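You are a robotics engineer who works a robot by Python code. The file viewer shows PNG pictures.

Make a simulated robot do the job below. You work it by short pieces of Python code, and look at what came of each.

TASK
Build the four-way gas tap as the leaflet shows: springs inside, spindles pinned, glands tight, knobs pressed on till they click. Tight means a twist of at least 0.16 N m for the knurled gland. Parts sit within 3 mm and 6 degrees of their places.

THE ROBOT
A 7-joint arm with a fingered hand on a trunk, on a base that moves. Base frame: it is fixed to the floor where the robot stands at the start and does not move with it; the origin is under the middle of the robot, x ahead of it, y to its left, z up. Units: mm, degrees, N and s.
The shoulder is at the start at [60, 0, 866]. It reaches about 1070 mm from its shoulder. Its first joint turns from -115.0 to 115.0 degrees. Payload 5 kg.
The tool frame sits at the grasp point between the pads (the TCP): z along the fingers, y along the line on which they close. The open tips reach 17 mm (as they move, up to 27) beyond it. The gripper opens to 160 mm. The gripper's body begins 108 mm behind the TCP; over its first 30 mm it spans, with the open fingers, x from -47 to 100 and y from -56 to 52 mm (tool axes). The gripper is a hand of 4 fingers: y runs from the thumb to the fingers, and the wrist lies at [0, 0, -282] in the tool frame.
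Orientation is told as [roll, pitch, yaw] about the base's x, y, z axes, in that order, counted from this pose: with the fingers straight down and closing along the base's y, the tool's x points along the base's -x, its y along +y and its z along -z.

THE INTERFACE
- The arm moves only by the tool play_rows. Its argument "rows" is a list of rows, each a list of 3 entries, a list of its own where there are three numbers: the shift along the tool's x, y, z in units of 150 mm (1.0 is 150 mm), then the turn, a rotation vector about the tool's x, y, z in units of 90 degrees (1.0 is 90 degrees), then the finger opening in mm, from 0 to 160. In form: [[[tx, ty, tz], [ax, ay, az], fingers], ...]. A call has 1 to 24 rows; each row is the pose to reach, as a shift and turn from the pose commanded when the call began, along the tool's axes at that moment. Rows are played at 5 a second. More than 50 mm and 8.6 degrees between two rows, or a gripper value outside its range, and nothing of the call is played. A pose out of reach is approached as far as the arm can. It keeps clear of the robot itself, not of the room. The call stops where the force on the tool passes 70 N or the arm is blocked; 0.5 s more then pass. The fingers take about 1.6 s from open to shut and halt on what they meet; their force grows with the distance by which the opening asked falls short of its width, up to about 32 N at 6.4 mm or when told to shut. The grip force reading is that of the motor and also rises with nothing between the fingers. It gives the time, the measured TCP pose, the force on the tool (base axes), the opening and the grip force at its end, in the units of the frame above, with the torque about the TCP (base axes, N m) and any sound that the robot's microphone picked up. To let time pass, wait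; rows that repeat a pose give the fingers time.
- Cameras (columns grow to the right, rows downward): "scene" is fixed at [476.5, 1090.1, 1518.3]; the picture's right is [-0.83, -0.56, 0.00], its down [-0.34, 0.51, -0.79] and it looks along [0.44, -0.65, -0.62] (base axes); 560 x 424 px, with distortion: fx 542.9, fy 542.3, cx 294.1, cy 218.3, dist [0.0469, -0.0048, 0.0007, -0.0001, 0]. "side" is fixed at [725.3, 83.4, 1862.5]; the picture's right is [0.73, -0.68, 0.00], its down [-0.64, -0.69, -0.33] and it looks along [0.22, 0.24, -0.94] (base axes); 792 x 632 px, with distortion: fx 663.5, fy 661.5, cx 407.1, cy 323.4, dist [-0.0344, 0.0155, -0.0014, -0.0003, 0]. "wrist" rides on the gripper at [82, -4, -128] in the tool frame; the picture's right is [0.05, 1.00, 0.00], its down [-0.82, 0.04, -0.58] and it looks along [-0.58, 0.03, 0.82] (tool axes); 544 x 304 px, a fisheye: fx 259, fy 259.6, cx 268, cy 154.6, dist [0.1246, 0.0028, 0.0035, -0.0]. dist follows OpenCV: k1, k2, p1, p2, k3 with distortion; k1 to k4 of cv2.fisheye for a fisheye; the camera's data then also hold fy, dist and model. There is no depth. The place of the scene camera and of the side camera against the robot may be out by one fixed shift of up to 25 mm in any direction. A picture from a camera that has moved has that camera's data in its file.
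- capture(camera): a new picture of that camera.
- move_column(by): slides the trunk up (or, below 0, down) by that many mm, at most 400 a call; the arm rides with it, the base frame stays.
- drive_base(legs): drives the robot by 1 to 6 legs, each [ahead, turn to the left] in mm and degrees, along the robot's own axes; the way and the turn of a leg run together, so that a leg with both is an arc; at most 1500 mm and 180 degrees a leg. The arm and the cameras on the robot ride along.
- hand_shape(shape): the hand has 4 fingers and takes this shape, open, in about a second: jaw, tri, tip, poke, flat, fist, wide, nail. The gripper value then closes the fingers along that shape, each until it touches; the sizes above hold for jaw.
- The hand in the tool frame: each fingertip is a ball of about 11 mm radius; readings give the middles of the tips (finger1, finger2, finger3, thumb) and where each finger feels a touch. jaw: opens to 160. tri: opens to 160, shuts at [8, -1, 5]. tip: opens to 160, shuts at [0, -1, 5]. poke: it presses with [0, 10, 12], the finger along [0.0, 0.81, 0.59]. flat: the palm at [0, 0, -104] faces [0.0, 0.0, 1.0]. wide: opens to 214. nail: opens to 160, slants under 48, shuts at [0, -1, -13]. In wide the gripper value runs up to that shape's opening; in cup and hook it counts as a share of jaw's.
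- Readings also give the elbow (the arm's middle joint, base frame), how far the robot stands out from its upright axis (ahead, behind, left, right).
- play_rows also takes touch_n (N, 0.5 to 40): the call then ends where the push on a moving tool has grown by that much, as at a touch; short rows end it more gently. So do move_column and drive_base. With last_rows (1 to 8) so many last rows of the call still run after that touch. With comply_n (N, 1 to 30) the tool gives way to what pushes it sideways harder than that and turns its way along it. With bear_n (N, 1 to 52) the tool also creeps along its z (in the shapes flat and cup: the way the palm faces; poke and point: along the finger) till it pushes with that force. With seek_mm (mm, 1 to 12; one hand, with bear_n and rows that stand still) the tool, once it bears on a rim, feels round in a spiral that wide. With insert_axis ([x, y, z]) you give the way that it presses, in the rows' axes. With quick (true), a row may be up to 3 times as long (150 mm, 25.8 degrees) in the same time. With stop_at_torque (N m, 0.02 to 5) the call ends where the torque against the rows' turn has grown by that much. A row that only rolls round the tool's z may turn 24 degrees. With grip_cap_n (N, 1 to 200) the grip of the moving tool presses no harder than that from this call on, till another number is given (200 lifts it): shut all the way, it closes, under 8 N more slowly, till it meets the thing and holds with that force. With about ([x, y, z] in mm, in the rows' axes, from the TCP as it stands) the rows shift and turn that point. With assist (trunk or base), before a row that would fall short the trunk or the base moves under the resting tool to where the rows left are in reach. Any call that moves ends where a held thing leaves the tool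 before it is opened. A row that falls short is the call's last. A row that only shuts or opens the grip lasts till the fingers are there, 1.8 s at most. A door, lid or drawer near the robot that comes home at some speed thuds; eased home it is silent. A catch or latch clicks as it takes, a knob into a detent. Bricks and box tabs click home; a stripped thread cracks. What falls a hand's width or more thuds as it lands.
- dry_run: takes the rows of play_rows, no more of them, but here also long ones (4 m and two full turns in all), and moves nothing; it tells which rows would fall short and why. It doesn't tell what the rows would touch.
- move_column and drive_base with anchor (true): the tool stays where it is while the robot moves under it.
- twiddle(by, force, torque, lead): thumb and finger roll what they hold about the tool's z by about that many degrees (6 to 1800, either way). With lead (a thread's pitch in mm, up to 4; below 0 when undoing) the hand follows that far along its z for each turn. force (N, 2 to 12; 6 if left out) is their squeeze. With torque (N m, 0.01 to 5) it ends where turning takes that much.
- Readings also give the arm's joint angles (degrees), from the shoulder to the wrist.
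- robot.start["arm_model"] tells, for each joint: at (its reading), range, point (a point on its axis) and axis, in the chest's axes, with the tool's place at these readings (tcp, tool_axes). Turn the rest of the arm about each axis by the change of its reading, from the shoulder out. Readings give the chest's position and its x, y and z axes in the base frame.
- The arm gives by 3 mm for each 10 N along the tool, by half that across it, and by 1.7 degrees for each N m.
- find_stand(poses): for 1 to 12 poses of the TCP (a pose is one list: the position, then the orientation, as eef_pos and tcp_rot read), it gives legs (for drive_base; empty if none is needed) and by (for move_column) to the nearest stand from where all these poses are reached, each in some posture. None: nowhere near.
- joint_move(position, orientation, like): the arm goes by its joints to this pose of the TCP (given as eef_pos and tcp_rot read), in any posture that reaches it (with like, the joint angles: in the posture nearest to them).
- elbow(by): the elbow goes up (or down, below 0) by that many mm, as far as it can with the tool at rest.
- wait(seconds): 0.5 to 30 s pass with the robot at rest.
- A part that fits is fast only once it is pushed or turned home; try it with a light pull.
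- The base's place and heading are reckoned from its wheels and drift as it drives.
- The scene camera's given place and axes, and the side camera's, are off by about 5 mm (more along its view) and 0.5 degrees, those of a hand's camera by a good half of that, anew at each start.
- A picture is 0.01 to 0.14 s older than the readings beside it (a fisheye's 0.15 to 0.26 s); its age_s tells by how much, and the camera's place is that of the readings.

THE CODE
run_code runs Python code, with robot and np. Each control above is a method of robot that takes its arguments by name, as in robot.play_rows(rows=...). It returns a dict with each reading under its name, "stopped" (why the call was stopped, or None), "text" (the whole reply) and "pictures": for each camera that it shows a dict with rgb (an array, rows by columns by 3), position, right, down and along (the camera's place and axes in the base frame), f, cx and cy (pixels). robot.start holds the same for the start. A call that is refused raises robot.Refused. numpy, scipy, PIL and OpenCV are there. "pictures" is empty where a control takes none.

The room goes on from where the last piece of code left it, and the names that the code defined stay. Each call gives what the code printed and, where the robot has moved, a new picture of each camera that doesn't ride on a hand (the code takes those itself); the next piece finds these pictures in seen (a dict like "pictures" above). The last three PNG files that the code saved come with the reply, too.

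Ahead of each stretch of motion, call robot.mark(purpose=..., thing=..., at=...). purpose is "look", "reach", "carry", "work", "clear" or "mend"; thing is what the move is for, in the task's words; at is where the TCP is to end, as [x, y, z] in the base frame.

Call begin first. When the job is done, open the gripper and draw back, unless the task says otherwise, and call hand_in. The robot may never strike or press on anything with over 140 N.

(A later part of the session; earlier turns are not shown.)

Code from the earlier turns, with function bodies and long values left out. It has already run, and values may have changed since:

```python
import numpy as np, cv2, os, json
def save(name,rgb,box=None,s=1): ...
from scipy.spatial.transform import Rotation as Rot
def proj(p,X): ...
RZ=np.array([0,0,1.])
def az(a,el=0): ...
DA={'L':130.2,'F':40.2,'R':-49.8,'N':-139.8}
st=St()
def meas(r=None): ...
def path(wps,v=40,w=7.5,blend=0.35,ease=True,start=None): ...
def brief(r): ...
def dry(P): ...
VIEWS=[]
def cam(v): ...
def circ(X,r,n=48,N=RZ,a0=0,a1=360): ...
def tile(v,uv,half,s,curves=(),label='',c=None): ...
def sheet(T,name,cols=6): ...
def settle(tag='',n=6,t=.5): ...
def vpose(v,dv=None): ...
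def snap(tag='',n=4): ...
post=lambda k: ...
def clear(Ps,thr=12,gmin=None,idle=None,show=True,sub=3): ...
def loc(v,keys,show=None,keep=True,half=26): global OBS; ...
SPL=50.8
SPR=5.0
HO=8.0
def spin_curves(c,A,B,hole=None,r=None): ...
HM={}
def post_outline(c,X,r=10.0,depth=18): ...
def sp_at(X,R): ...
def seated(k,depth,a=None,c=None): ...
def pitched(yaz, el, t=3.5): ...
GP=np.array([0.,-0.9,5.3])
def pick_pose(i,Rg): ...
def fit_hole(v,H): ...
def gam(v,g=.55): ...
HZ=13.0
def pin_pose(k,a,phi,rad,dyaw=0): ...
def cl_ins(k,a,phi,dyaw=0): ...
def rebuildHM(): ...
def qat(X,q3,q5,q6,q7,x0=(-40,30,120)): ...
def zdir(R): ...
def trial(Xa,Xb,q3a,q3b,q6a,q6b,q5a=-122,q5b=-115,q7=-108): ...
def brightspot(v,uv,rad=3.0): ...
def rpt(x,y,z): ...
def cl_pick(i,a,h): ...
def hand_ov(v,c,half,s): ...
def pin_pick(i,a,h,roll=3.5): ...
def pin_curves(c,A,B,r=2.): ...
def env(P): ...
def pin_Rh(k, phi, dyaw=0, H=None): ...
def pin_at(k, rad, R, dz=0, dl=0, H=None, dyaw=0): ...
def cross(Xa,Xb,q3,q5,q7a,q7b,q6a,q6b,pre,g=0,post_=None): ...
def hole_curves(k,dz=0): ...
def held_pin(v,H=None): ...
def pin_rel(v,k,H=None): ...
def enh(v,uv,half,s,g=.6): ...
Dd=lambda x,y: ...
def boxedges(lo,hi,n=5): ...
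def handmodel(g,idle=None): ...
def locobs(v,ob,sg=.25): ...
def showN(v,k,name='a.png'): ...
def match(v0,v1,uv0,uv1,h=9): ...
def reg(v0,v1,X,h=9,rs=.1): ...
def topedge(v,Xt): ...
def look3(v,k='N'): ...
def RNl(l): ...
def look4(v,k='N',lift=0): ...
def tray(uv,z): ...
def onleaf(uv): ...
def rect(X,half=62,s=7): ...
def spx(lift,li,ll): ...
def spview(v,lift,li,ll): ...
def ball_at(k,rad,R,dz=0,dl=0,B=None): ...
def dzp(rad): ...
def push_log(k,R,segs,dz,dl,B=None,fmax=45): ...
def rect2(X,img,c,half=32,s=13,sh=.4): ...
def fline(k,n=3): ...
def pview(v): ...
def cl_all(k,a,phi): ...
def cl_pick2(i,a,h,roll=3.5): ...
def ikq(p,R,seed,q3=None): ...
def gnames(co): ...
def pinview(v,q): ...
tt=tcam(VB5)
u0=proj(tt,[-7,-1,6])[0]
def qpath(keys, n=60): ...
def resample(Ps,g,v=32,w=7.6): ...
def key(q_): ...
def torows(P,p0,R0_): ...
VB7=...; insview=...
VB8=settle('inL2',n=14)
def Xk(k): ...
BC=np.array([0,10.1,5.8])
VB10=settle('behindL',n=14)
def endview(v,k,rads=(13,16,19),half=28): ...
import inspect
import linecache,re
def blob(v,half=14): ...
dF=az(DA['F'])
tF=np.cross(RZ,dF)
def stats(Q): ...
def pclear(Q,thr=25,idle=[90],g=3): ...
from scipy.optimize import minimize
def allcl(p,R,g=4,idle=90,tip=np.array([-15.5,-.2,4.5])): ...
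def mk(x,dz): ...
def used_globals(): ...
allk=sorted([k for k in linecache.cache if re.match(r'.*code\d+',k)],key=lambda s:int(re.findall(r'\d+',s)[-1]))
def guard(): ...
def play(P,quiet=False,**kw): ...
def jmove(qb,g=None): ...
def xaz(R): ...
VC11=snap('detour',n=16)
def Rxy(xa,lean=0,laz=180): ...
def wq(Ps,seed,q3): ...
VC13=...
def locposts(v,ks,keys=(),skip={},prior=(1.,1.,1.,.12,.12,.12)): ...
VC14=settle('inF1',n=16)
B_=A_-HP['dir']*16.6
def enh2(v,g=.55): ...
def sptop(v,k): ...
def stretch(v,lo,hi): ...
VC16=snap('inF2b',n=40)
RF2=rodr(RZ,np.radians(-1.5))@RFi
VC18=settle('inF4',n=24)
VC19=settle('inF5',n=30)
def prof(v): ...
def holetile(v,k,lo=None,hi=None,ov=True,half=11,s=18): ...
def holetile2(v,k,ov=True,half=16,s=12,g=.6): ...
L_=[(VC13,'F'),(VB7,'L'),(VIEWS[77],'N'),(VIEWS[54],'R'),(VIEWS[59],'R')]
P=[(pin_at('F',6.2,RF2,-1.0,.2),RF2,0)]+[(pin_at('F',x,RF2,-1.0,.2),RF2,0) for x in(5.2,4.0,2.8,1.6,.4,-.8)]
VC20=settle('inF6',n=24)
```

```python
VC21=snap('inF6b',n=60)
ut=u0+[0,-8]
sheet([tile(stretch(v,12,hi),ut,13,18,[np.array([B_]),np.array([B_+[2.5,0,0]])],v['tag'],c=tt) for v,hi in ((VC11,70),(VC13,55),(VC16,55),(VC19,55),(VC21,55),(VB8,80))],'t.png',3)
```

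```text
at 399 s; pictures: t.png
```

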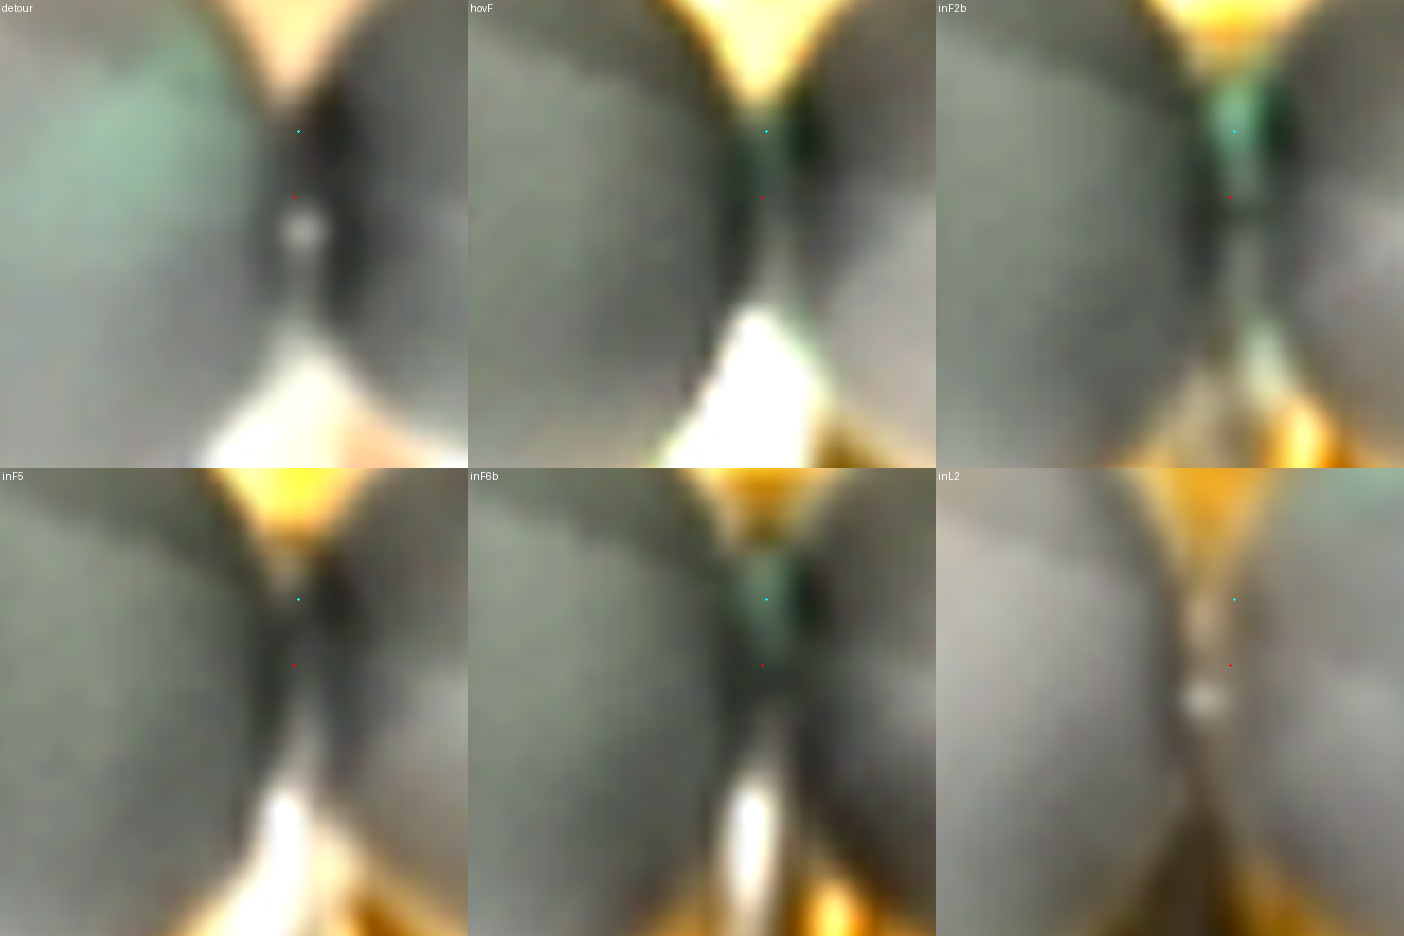

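```python
st.p=pin_at('F',1.7,RF2,-1.0,.2); st.R=RF2
P=[(pin_at('F',x,RF2,z,-.1),RF2,0) for x,z in ((1.3,-.8),(.4,-.6),(-.6,-.5),(-1.8,-.4),(-3,-.4),(-4.2,-.4),(-5.2,-.4),(-5.6,-.4))]
r=play(P,grip_cap_n=14,quiet=True); st.p=P[-1][0]; st.R=RF2; brief(r)
fline('F',1)
VC22=snap('inF7',n=24); print('reading',pin_rel(VC22,'F')); pp,RR=loc(VC22,['sph1','pinh1','pinh2'],None,keep=False); print(pin_rel(VC22,'F')); prof(VC22)
sheet([tile(stretch(v,10,130),u0+[0,2],24,11,[],v['tag'],c=tt) for v in (VC21,VC22)]+insview(VC22,'F')[:1],'t.png',3); sheet([sptop(v,'F') for v in(VC19,VC20,VC22)],'l.png',3)
```

```text
clock: 400.7 | eef_pos: [1062.5, 396.3, 874.5] | tcp_rot: [0.1, 0.1, -137.3] | force: [8.7, 8.0, -0.8] | moment: [0.04, -0.07, -0.01] | grip_width: 0.1 | finger_force: 13.5 | fingertips: [[29.3, 1.1, 2.5], [-0.3, 9.6, 6.0], [-29.9, 93.7, 4.2], [-0.5, -10.7, 3.6]] | touch: [-, [-1.5, 3.5, 3.7], -, [-3.1, -2.6, 3.1]] | joint angles: [4.3, 40.5, 10.5, 95.8, -23.2, 51.8, 40.0] | joints allow a turn about the tool's z of: [220.0, -230.0]
F [11.6  0.9 -0.8] line (lat,dz) at 19 and 4: [[1.5, -3.4], [0.3, -2.4]] [None, [-1.9, 3.4, 3.9], None, [-2.8, -1.8, 3.5]]
reading [-1.09  1.18 -0.34]
loc inF7 dv [ 0.32 -0.15 -0.31  0.04 -0.03  0.01] true-cmd [ 2.89  3.77 -0.18] [ 0.11 -0.31  0.21] res [ 0.1   0.09  0.01  0.01 -0.08 -0.18] [('sph1', np.float64(9.38), 48), ('pinh1', np.float64(6.42), 48), ('pinh2', np.float64(6.55), 48)]
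[-0.94  0.86 -0.66]
inF7 [11, 10, 10, 8, 6, 5, 3, 2, 0, 0, 0, 0, 3, 5, 7, 8, 8, 10, 11, 11, 12, 13]
at 401 s; pictures: scene, side, t.png, l.png
```

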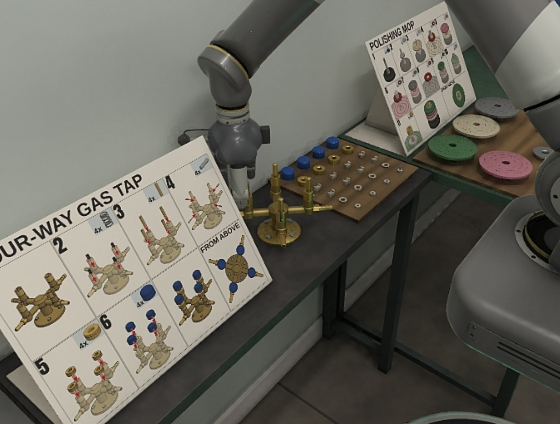

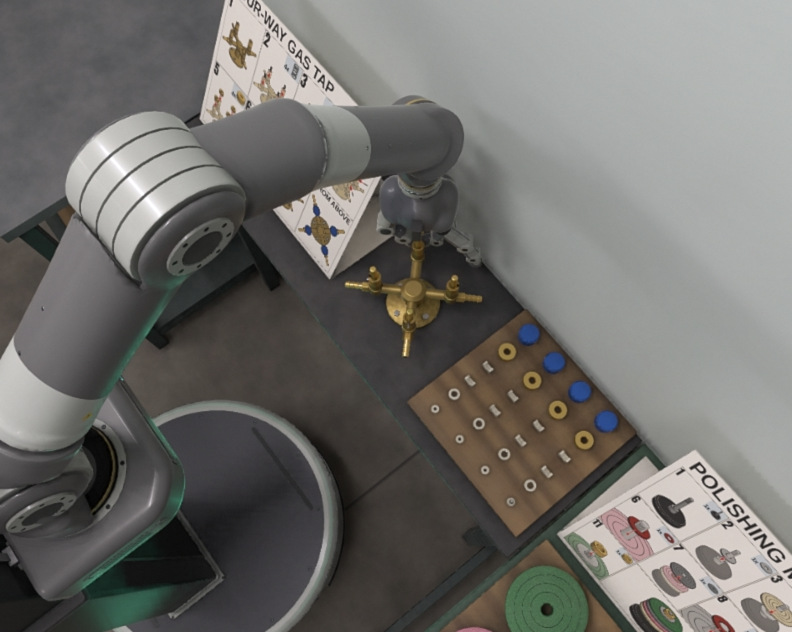

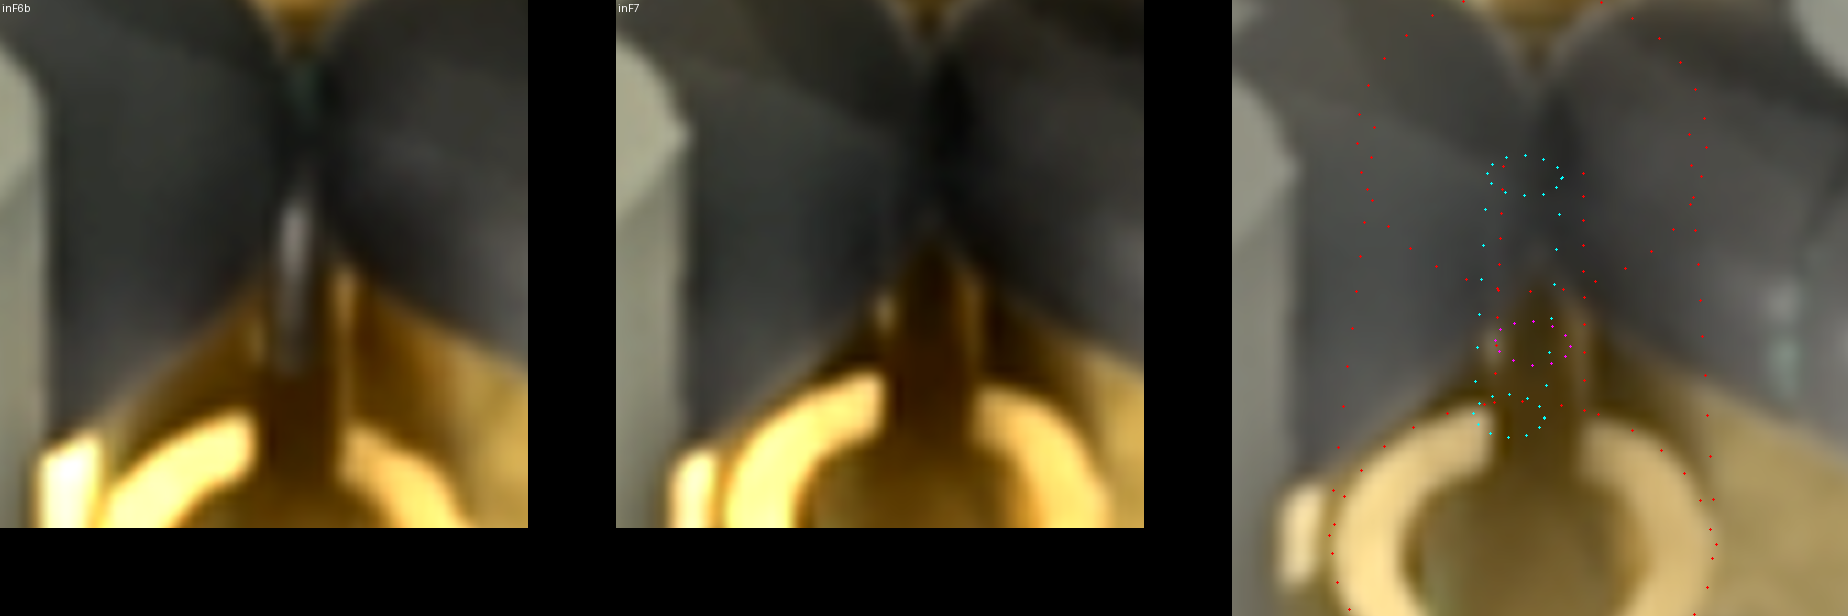

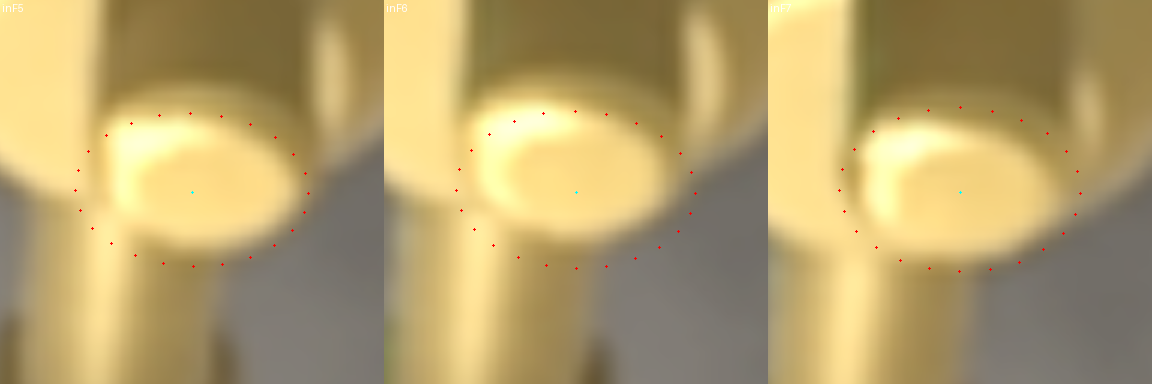

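```python
def hcl(p,R,g,idle=125,ign=('post',)):
    nm,C,r=HM[(g,idle)]; E=env(p+C@R.T)
    return sorted([(round(float((d-r).min()),1),f'{nm[(d-r).argmin()]}-{k}') for k,d in E.items() if not k.startswith(ign)])
def Rv(x): return Rot.from_rotvec(np.radians(x[0]*dF+x[1]*tF+x[2]*RZ)).as_matrix()@RF2
BT=np.array([0,-11.8,3.8])
def soft(L): return np.log(sum(np.exp(-min(c,14)/1.2) for c,n in L[:5]))*1.2
def opt(fn,reg=.006):
    s=minimize(lambda x: soft(fn(Rv(x)))+reg*(x**2).sum(),np.zeros(3),method='Nelder-Mead',options=dict(maxfev=200,xatol=.2,fatol=.02,initial_simplex=np.r_[np.zeros((1,3)),np.diag([4,-4,-4.])])); return np.round(s.x,1),fn(Rv(s.x))[:4]
HF=post('F')-[0,0,HZ]
print('now open',hcl(pin_at('F',1.5,RF2),RF2,9)[:4])
print('retreat plain',hcl(HF+dF*27.5-RF2@GP,RF2,9)[:4])
print('retreat',opt(lambda R_: hcl(HF+dF*27.5-R_@GP,R_,9)))
for nm_,B in(('finger',BC),('thumb',BT)):
    for rad in(29.5,23.5): print(nm_,rad,opt(lambda R_: hcl(ball_at('F',rad,R_,-.5,0,B),R_,4)),hcl(ball_at('F',rad,RF2,-.5,0,B),RF2,4)[:3])
sheet(endview(VB10,'L'),'t.png',2); print(VB10['r'])
```

```text
now open [(9.0, 'idle-wall'), (10.8, 'thumb-leaflet'), (14.6, 'tipF-nozF'), (52.1, 'tipT-hub')]
retreat plain [(-0.0, 'idle-wall'), (9.9, 'thumb-leaflet'), (18.6, 'tipF-nozF'), (49.5, 'cam-gusset')]
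retreat (array([  5. , -11.8,  -6.7]), [(13.8, 'thumb-leaflet'), (14.1, 'idle-wall'), (16.8, 'tipF-nozF'), (44.8, 'idle-nozR')])
finger 29.5 (array([ 13.1, -16.5,  -4. ]), [(13.5, 'thumb-leaflet'), (14.0, 'idle-wall'), (14.5, 'tipF-nozF'), (43.3, 'idle-nozR')]) [(-0.0, 'thumb-leaflet'), (6.6, 'idle-wall'), (15.0, 'tipF-nozF')]
finger 23.5 (array([ 11.6, -10.8,  -1.7]), [(13.2, 'tipF-nozF'), (13.9, 'idle-wall'), (13.9, 'thumb-leaflet'), (44.6, 'idle-nozR')]) [(0.9, 'thumb-leaflet'), (10.9, 'idle-wall'), (13.6, 'tipF-nozF')]
thumb 29.5 (array([-5.8, -8.2, -9.4]), [(14.0, 'f1-wall'), (14.2, 'tipT-nozF'), (16.3, 'thumb-leaflet'), (59.0, 'idle-nozR')]) [(-9.4, 'idle-wall'), (14.4, 'tipT-nozF'), (18.5, 'body-leaflet')]
thumb 23.5 (array([-5.6, -5.2, -7.6]), [(12.9, 'tipT-nozF'), (14.0, 'idle-wall'), (17.5, 'thumb-leaflet'), (56.9, 'tipT-hub')]) [(-5.2, 'idle-wall'), (13.0, 'tipT-nozF'), (21.6, 'body-leaflet')]
ball [30.66 -0.79 -1.57]
{'stopped': None, 'clock': 345.3, 'eef_pos': [936.7, 411.6, 873.7], 'tcp_rot': [4.4, -8.2, -60.5], 'force': [0.2, 0.3, -0.2], 'moment': [-0.04, -0.01, -0.01], 'grip_width': 0.0, 'finger_force': 14.1, 'fingertips': [[29.7, -1.4, 1.7], [0.5, 9.3, 7.0], [-30.1, 106.3, 0.4], [0.5, -9.1, 2.6]], 'joint angles': [-2.3, 24.4, 7.2, 126.8, -29.0, 26.8, -12.2]}
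at 401 s; pictures: t.png
```

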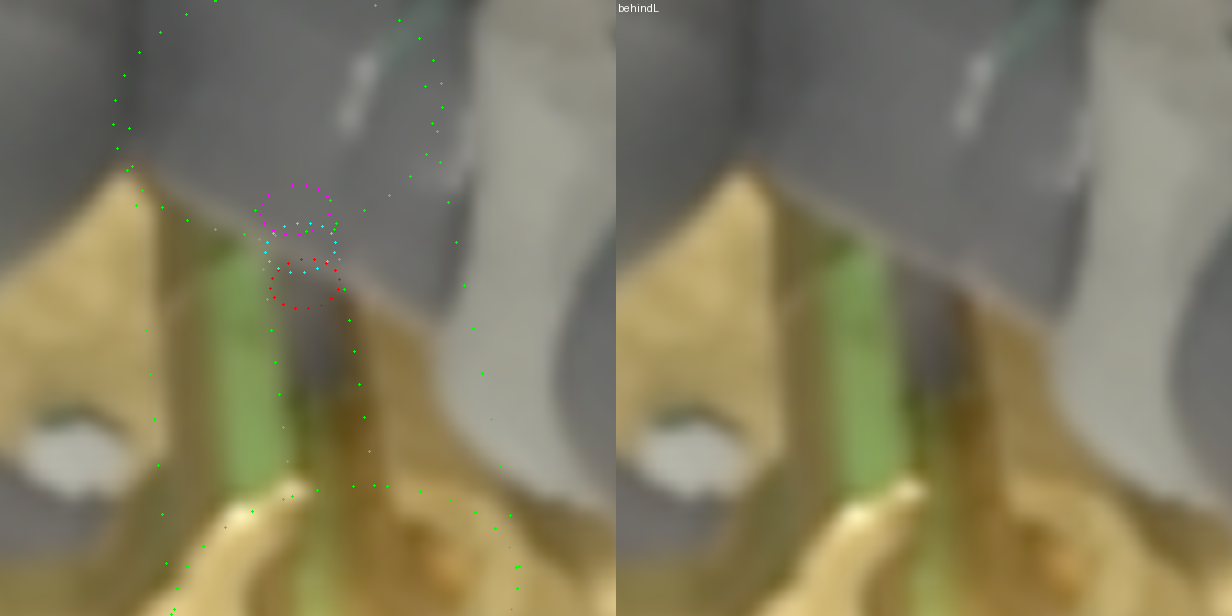

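```python
RFm=Rv([6,-8,-3]); RFp=Rv([10,-11,-3])
p1=pin_at('F',-2.6,RF2,-.4,-.2); p2=pin_at('F',2,RF2,-.4,-.4); pb=ball_at('F',30,RFp,-1.2,-.4); pm_=HF+dF*28+tF*1.5-RFm@GP
P=[(p1,RF2,0),(p1,RF2,9),(p2,RF2,9)]+path([(pm_,RFm,9),(pb,RFp,0)],v=5,w=4,blend=.25,start=(p2,RF2,9))
o=clear(P[1:],thr=11,gmin=3,idle=[125]); d=dry(P); print(d[:30],len(P))
o2=[x for x in o if not x[0][1].startswith('postF')]
robot.mark(purpose='reach',thing='pin 3, to press it home',at=[float(x) for x in pb])
if 'every row' in d and o2[0][1][0]>4.5:
    r=play(P)
    VC23=settle('behindF',n=24); brief(st.r)
    sheet(endview(VC23,'F'),'t.png',2); save('w.png',gam(VC23,.8)['rgb'],s=2.5)
```

```text
clear: tipF-postF -5.4@0, tipT-postF -3.3@0, idle-wall 7.0@4, thumb-postF 7.4@0, thumb-leaflet 8.9@7, cam-wall 9.9@4, fing-postF 10.0@0
every row is in reach
fingerti 9
err [-0.1  -0.54 -0.27] 0.32
clock: 404.2 | eef_pos: [1069.3, 409.3, 876.8] | tcp_rot: [-9.8, 10.7, -141.4] | force: [0.0, 0.4, 0.6] | moment: [-0.01, 0.03, 0.0] | grip_width: 0.1 | finger_force: 13.4 | fingertips: [[30.2, 2.2, 3.7], [-0.8, 9.0, 7.3], [-30.4, 119.8, -10.5], [-0.2, -9.0, 2.7]] | joint angles: [16.3, 42.5, 19.5, 95.6, -11.3, 50.1, 30.0] | joints allow a turn about the tool's z of: [240.0, -230.0]
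clock: 404.7 | eef_pos: [1069.2, 409.0, 876.8] | tcp_rot: [-9.8, 10.7, -141.5] | force: [0.6, 0.6, -0.3] | mean force: [0.04, 0.21, -0.3] | moment: [-0.03, 0.03, 0.0] | grip_width: 0.1 | finger_force: 13.6 | fingertips: [[29.7, -1.8, 1.5], [0.3, 11.1, 6.8], [-30.0, 106.7, -1.8], [-0.6, -7.5, 3.0]] | joint angles: [16.3, 42.5, 19.5, 95.6, -11.3, 50.1, 30.0]
ball [28.35 -0.66 -1.38]
at 405 s; pictures: scene, side, t.png, w.png
```

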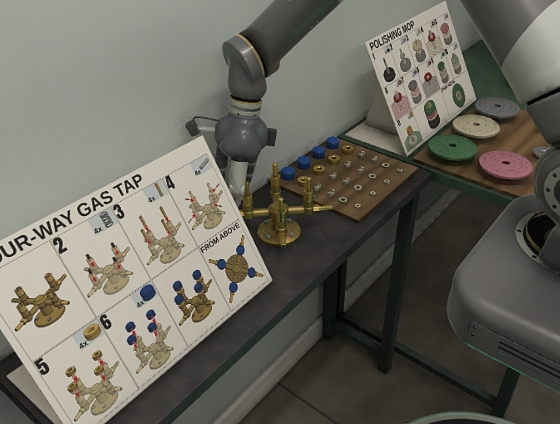

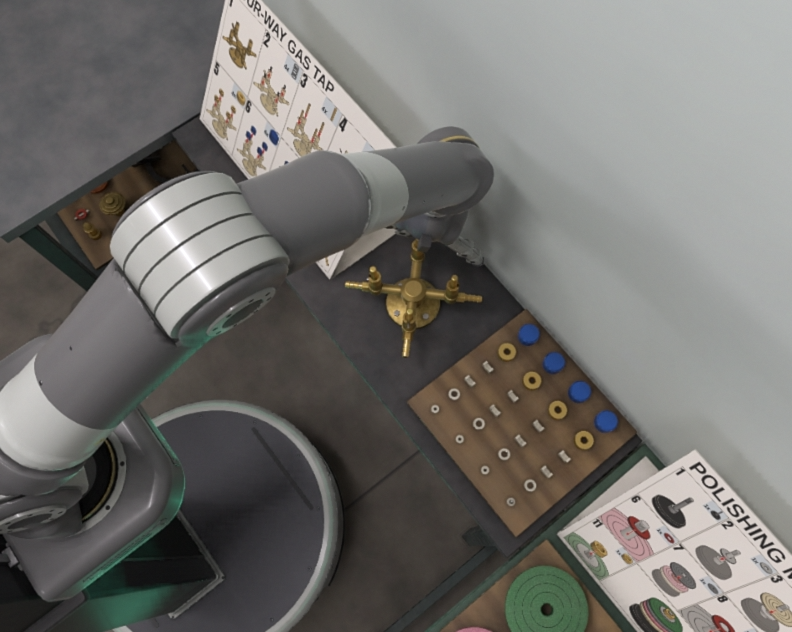

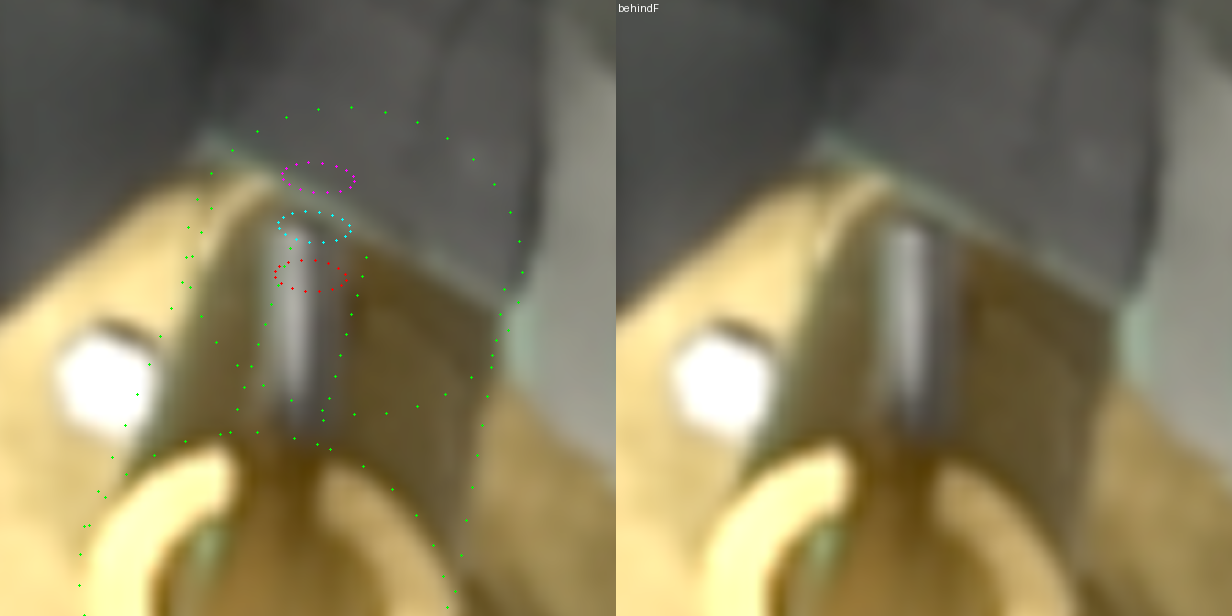

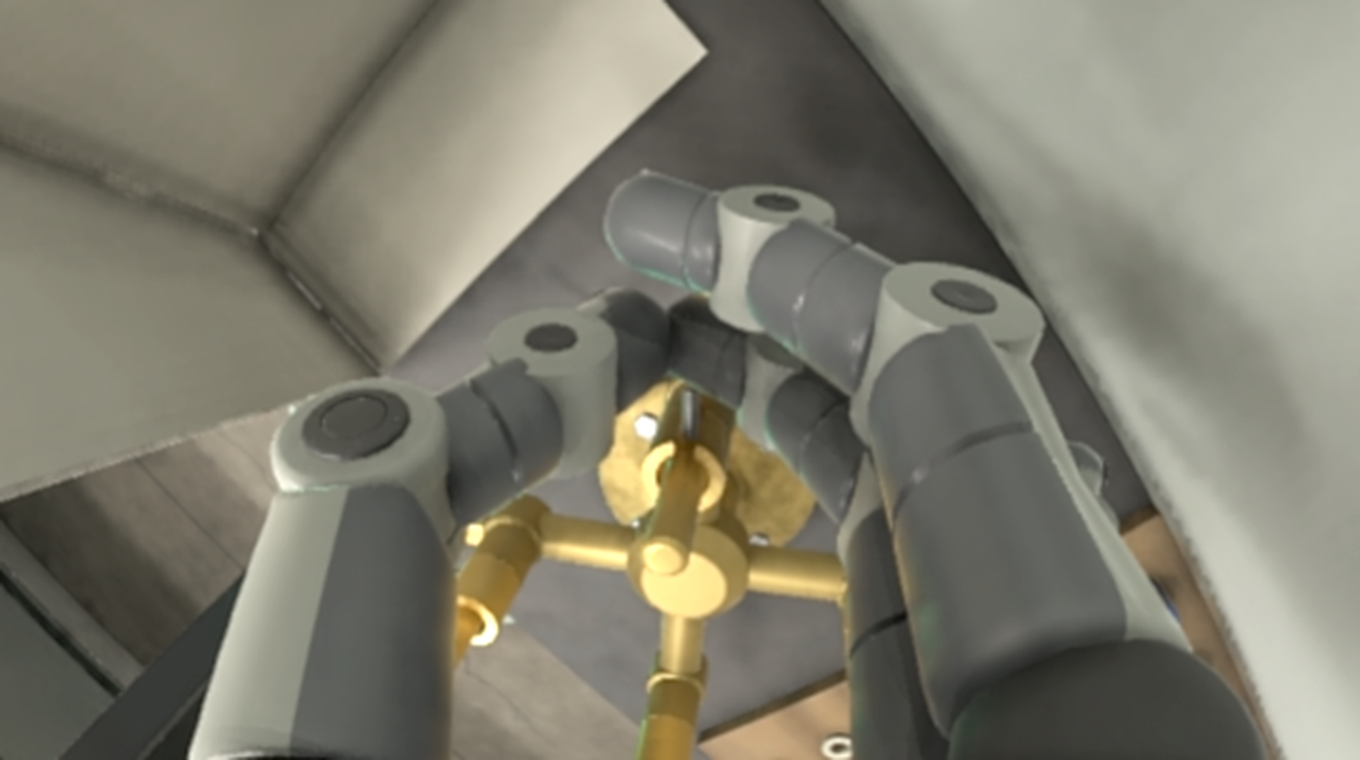

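```python
def ballsil(B,r=11):
    c=tt; a=B-c['position']; a=a/np.linalg.norm(a); return circ(B,r,40,a)
ub=proj(tt,[0,3,6])[0]
sheet([tile(stretch(v,5,hi),ub,36,8,[ballsil(BC),BC[None]],v['tag'],c=tt) for v,hi in((VB10,150),(VC23,110))],'t.png',2)
pp,RR=loc(VC23,['pinh1'],None,keep=False); sheet(endview(VC23,'F'),'l.png',2)
```

```text
loc behindF dv [0. 0. 0. 0. 0. 0.] true-cmd [-1.07 -1.2  -0.21] [-0.36  0.12 -0.06] res [-0. -0.] [('pinh1', np.float64(6.25), 0)]
ball [28.35 -0.66 -1.38]
at 405 s; pictures: t.png, l.png
```

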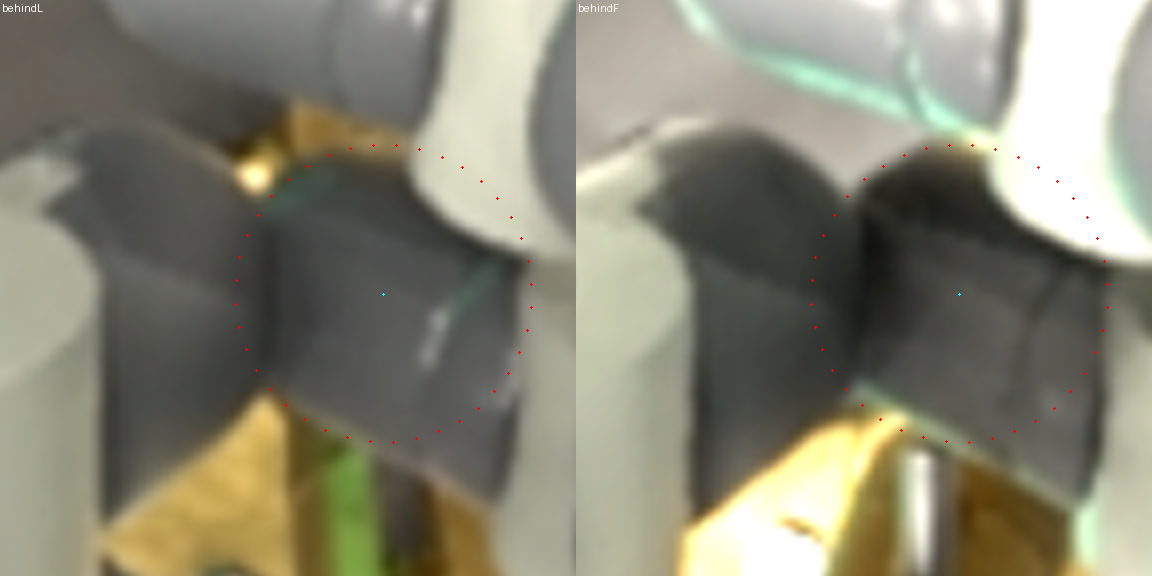

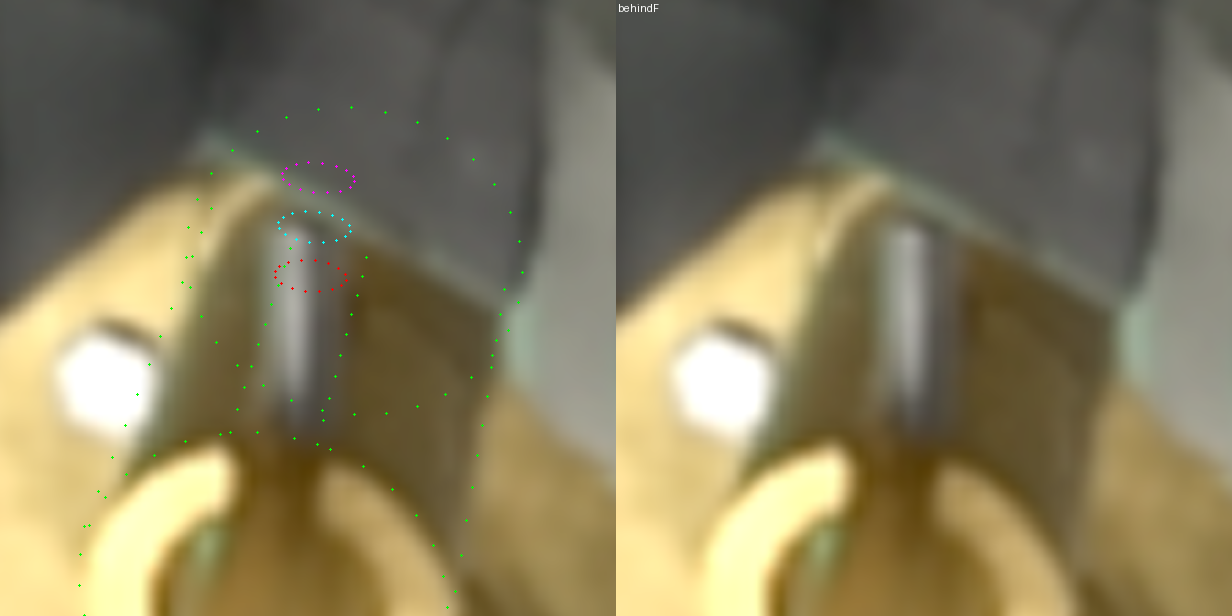

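```python
robot.mark(purpose='work',thing='pin 3, pressing it home',at=[float(x) for x in ball_at('F',23,RFp)])
W=[(ball_at('F',29,RFp,-.5,1.6),RFp,0),(ball_at('F',26,RFp,-.3,1.7),RFp,0),(ball_at('F',15,RFp,-.2,1.0),RFp,0)]
P=path(W,v=1.7,blend=.2); guard()
r=robot.play_rows(rows=torows(P,st.p,st.R)); st.r=r; st.p=P[-1][0]; brief(r)
e=meas()[0]+meas()[1]@BC-HF; print('ball',e@dF,e@tF,e[2],'F',np.array(r['force'])@dF)
VC24=snap('pushF',n=16); sheet(endview(VC24,'F',(13,16)),'t.png',2)
```

```text
clock: 407.6 | eef_pos: [1060.5, 404.1, 876.5] | tcp_rot: [-9.9, 10.8, -141.2] | force: [10.1, 6.1, -0.1] | moment: [0.05, -0.02, 0.1] | grip_width: 0.1 | finger_force: 13.6 | fingertips: [[30.3, -2.5, 2.2], [-1.0, 13.2, 7.9], [-29.7, 95.7, 3.9], [-0.1, -3.6, 1.6]] | touch: [-, [-1.1, 9.7, 1.3], -, [-1.6, 6.9, 0.3]] | joint angles: [17.5, 41.6, 19.9, 97.6, -10.6, 49.1, 29.0] | joints allow a turn about the tool's z of: [240.0, -230.0]
ball 19.516985922155285 0.931588014150538 -1.7534755365390993 F 11.655184201081154
ball [19.46  1.72 -1.79]
at 408 s; pictures: scene, side, t.png
```

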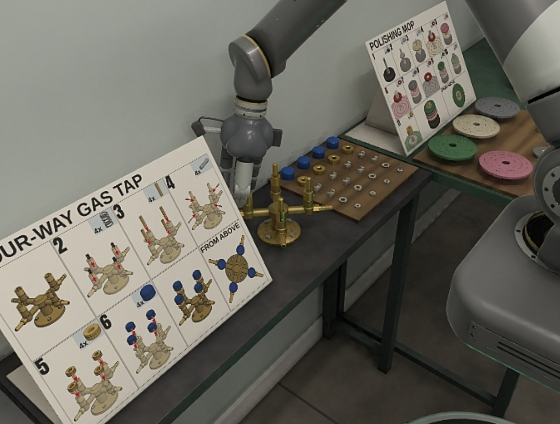

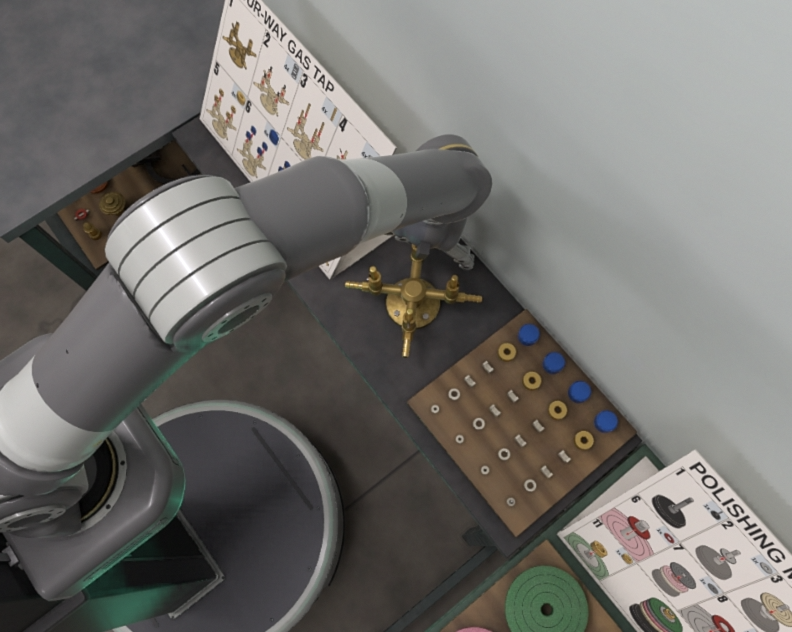

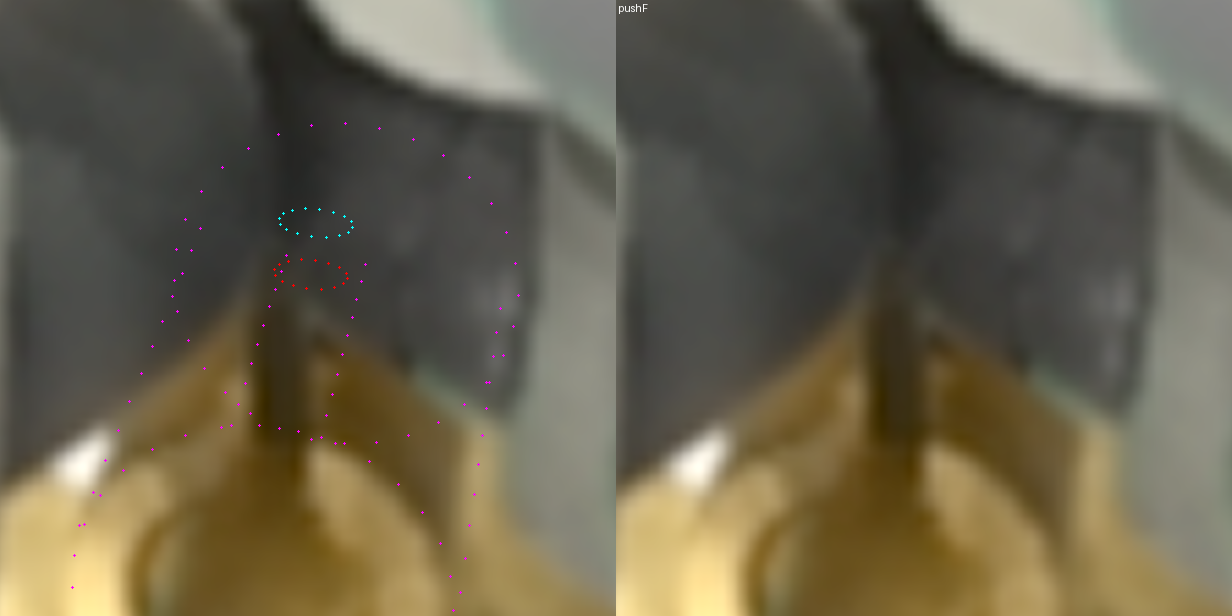

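```python
VC24=snap('pushF',n=40); save('w.png',gam(VC24,.7)['rgb'],s=2.5)
def loc_hub(v): return loc(v,['hub'],None,keep=False)
sheet([sptop(v,'F') for v in(VC23,VC24)],'l.png',3)
ub=proj(tt,[-6,5,4])[0]
sheet([tile(stretch(v,5,hi),ub,36,8,[ballsil(BC),BC[None]],v['tag'],c=tt) for v,hi in((VC23,110),(VC24,90))],'t.png',2)
```

```text
at 408 s; pictures: w.png, l.png, t.png
```

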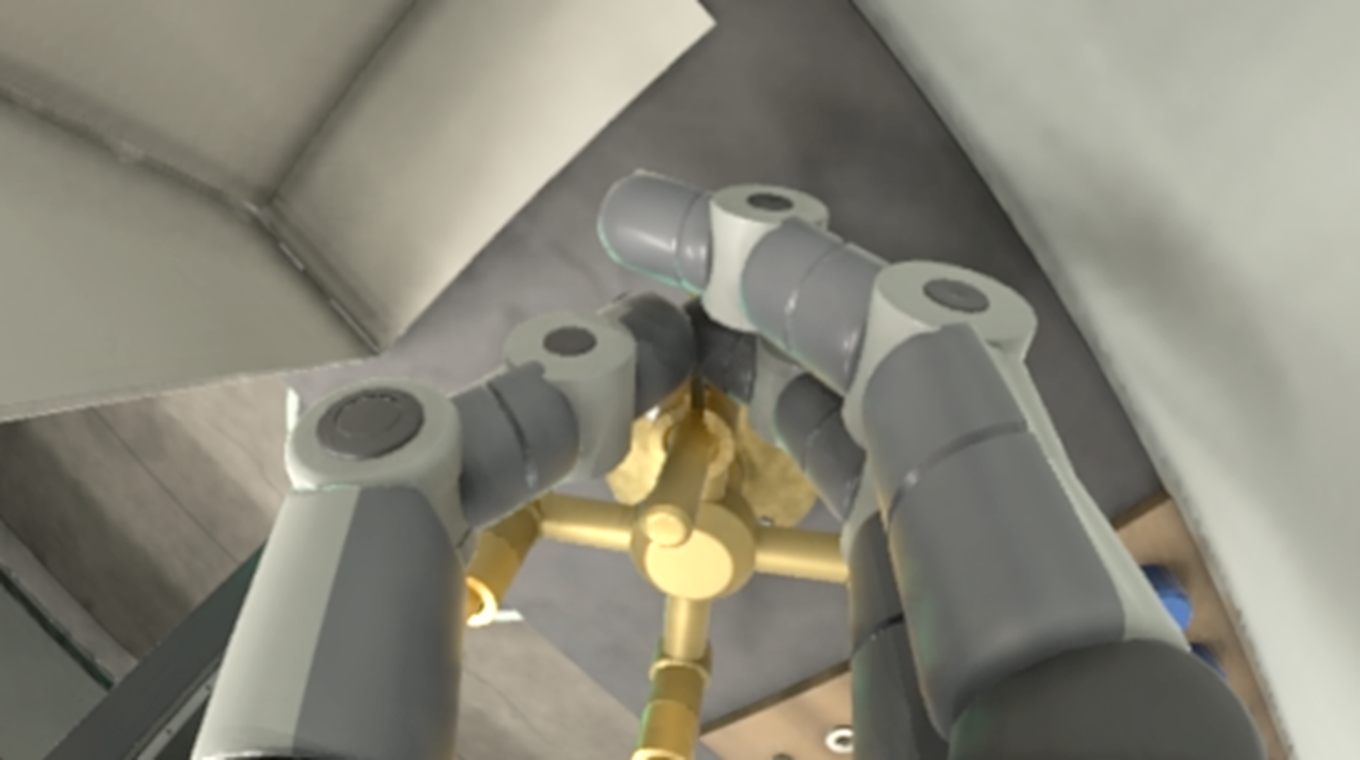

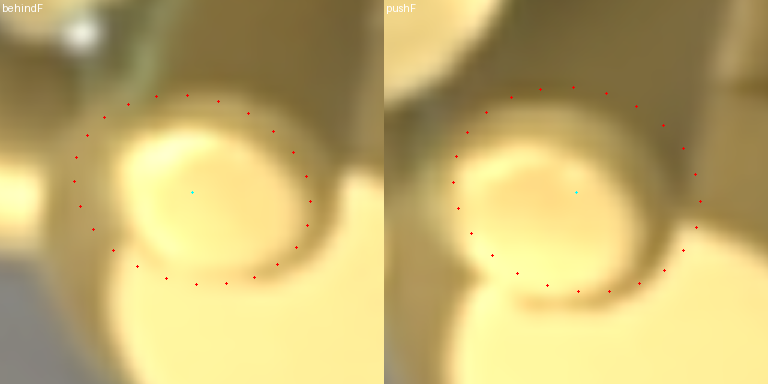

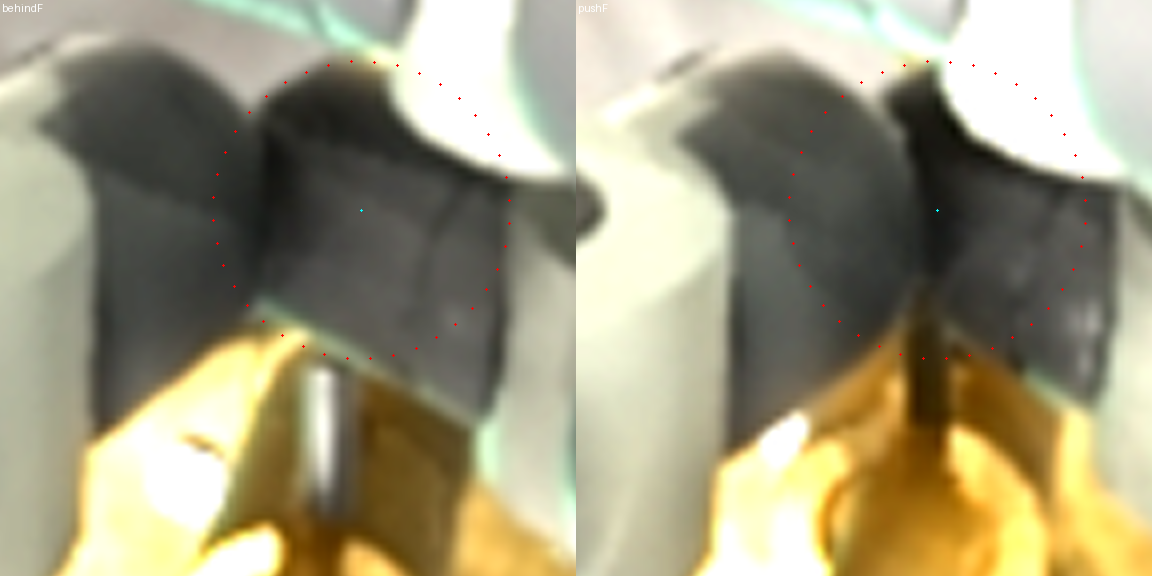

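```python
def rel(X,k):
    e=X-(post(k)-[0,0,HZ]); d=az(DA[k]); return np.round([e@d,e@np.cross(RZ,d),e[2]],1)
pm,Rm=meas()
for nm_,x in(('tF',st.r['touch'][1]),('tT',st.r['touch'][3]),('ballF',st.r['fingertips'][1]),('ballT',st.r['fingertips'][3]),('tcp',[0,0,0])): print(nm_,rel(pm+Rm@np.array(x,float),'F'))
for v in (VC23,VC24):
    pp,RR=loc(v,['hub','sph1'],None,keep=False); print(rel(pp+RR@BC,'F'))
c=cam(VC24); u=proj(c,HF+dF*9)[0]
sheet([tile(stretch(v,5,hi),proj(cam(v),HF+dF*9)[0],24,12,[circ(post('F'),10,32)]+[np.array([HF+dF*x+[0,0,z] for x in np.arange(5,17,1.)]) for z in(0,3)],v['tag']) for v,hi in((VC23,130),(VC24,110))],'t.png',2)
sheet([sptop(v,'F') for v in(VC23,VC24)],'l.png',3)
```

```text
tF [17.6  0.6  2.5]
tT [16.9  3.2  3.8]
ballF [19.  -1.7 -4.5]
ballT [18.5 13.7  4.6]
tcp [18.3  9.9  5.6]
loc behindF dv [ 0.24  0.37 -0.18 -0.02  0.01 -0.01] true-cmd [-0.84 -0.84 -0.39] [-0.39  0.13 -0.08] res [ 0.01 -0.06 -0.01  0.06] [('hub', np.float64(14.01), 41), ('sph1', np.float64(9.07), 32)]
[28.8 -0.5 -1.6]
loc pushF dv [ 0.1  -0.73 -0.64  0.06  0.   -0.08] true-cmd [ 3.03  2.7  -2.24] [-0.18  0.07  0.2 ] res [ 0.12  0.03 -0.18 -0.05] [('hub', np.float64(13.95), 45), ('sph1', np.float64(9.44), 35)]
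[19.1  1.1 -2.4]
at 408 s; pictures: t.png, l.png
```

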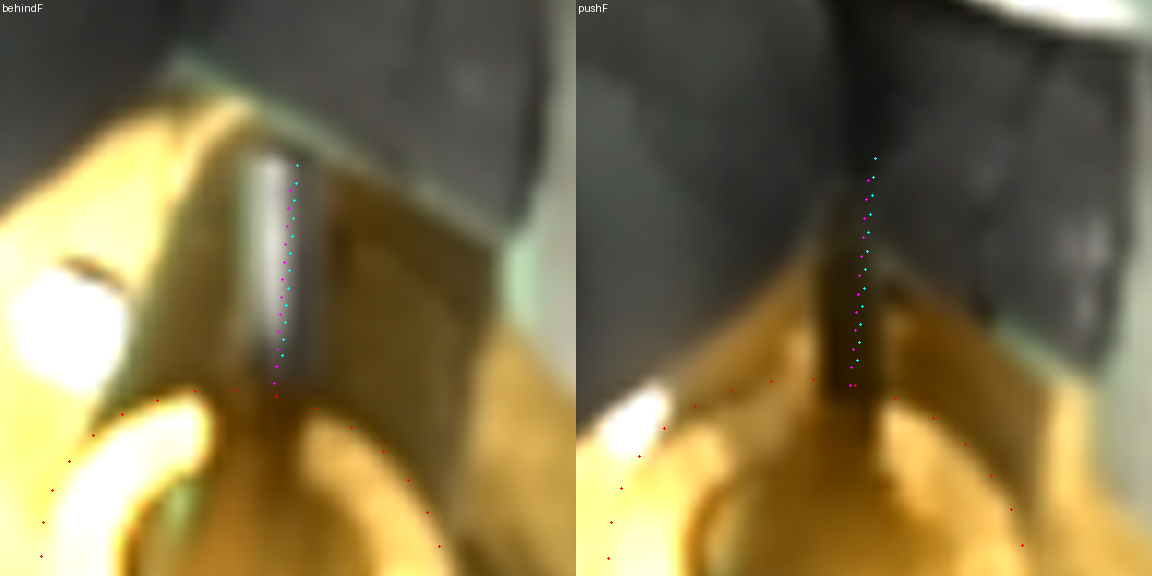

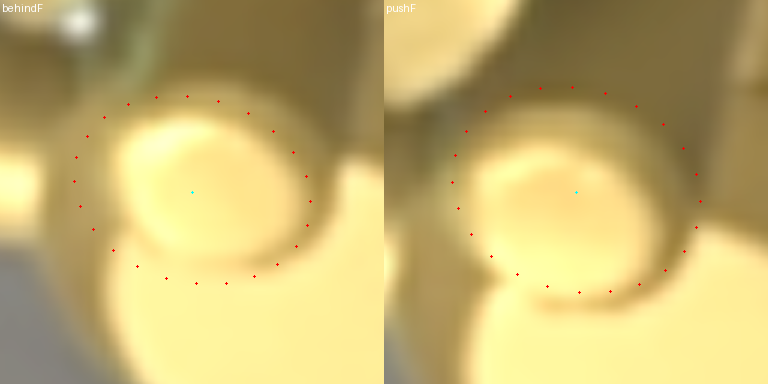

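```python
B9=np.array([0,15.,6.])
pb=ball_at('F',30,RFp,.8,.6,B9)
robot.mark(purpose='mend',thing='pin 3, fingertip slid off its end',at=[float(x) for x in pb])
p1=ball_at('F',19,RFp,-.2,1.0); p2=ball_at('F',23,RFp,-.4,1.0); p3=ball_at('F',29,RFp,0,1.5)
P=[(p1,RFp,0),(p1,RFp,9),(p2,RFp,9),(p3,RFp,9),((p3+2*pb)/3,RFp,9),(pb,RFp,9)]
o=clear(P[2:],thr=13,gmin=3,idle=[125]); o2=[x for x in o if not x[0][1].startswith('postF')]
if o2[0][1][0]>4.5:
    r=play(P)
    VC25=settle('behindF2',n=30); brief(st.r)
    pp,RR=loc(VC25,['hub','sph1'],None,keep=False); print(rel(pp+RR@B9,'F'))
    ub=proj(tt,[-6,8,4])[0]
    sheet([tile(stretch(VC25,5,110),ub,36,8,[ballsil(B9),B9[None]],c=tt)]+endview(VC25,'F')[:1],'t.png',2); sheet([sptop(v,'F') for v in(VC23,VC25)],'l.png',3)
```

```text
clear: tipF-postF -3.5@0, thumb-leaflet 3.0@3, fing-postF 4.1@0, tipT-postF 8.4@0, tipF-nozF 12.2@0
at 408 s; pictures: none, as the robot has not moved
```

```python
for rad in(30,23.5): print(rad,opt(lambda R_: hcl(ball_at('F',rad,R_,0,.6,B9),R_,9),.003))
for x in([14,-13,-3],[16,-14,-3],[16,-16,-5],[18,-14,-3],[15,-12,0]):
    R_=Rv(x); print(x,[hcl(ball_at('F',rad,R_,0,.6,B9),R_,9)[:3] for rad in(30,23.5)],hcl(ball_at('F',23.5,R_,0,.6,B9),R_,9,ign=('xx',))[:1])
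```

```text
30 (array([ 17.2, -16.2,  -2.1]), [(14.0, 'idle-wall'), (14.0, 'thumb-leaflet'), (15.6, 'tipF-nozF'), (45.8, 'idle-nozR')])
23.5 (array([ 13.6, -11.6,   0.5]), [(14.0, 'idle-wall'), (14.0, 'thumb-leaflet'), (14.2, 'tipF-nozF'), (47.3, 'idle-nozR')])
[14, -13, -3] [[(8.0, 'thumb-leaflet'), (13.6, 'cam-wall'), (15.6, 'tipF-nozF')], [(12.2, 'thumb-leaflet'), (14.2, 'tipF-nozF'), (18.2, 'cam-wall')]] [(2.0, 'tipF-postF')]
[16, -14, -3] [[(10.6, 'thumb-leaflet'), (11.9, 'cam-wall'), (15.6, 'tipF-nozF')], [(14.2, 'tipF-nozF'), (14.9, 'thumb-leaflet'), (16.5, 'cam-wall')]] [(1.9, 'tipF-postF')]
[16, -16, -5] [[(10.3, 'thumb-leaflet'), (14.2, 'cam-wall'), (15.6, 'tipF-nozF')], [(14.2, 'tipF-nozF'), (14.6, 'thumb-leaflet'), (18.8, 'cam-wall')]] [(1.5, 'tipF-postF')]
[18, -14, -3] [[(8.3, 'cam-wall'), (12.7, 'thumb-leaflet'), (15.6, 'tipF-nozF')], [(13.0, 'cam-wall'), (14.2, 'tipF-nozF'), (16.9, 'thumb-leaflet')]] [(2.0, 'tipF-postF')]
[15, -12, 0] [[(10.2, 'idle-wall'), (10.8, 'thumb-leaflet'), (15.6, 'tipF-nozF')], [(14.2, 'tipF-nozF'), (14.8, 'idle-wall'), (15.1, 'thumb-leaflet')]] [(2.3, 'tipF-postF')]
at 408 s; pictures: none, as the robot has not moved
```

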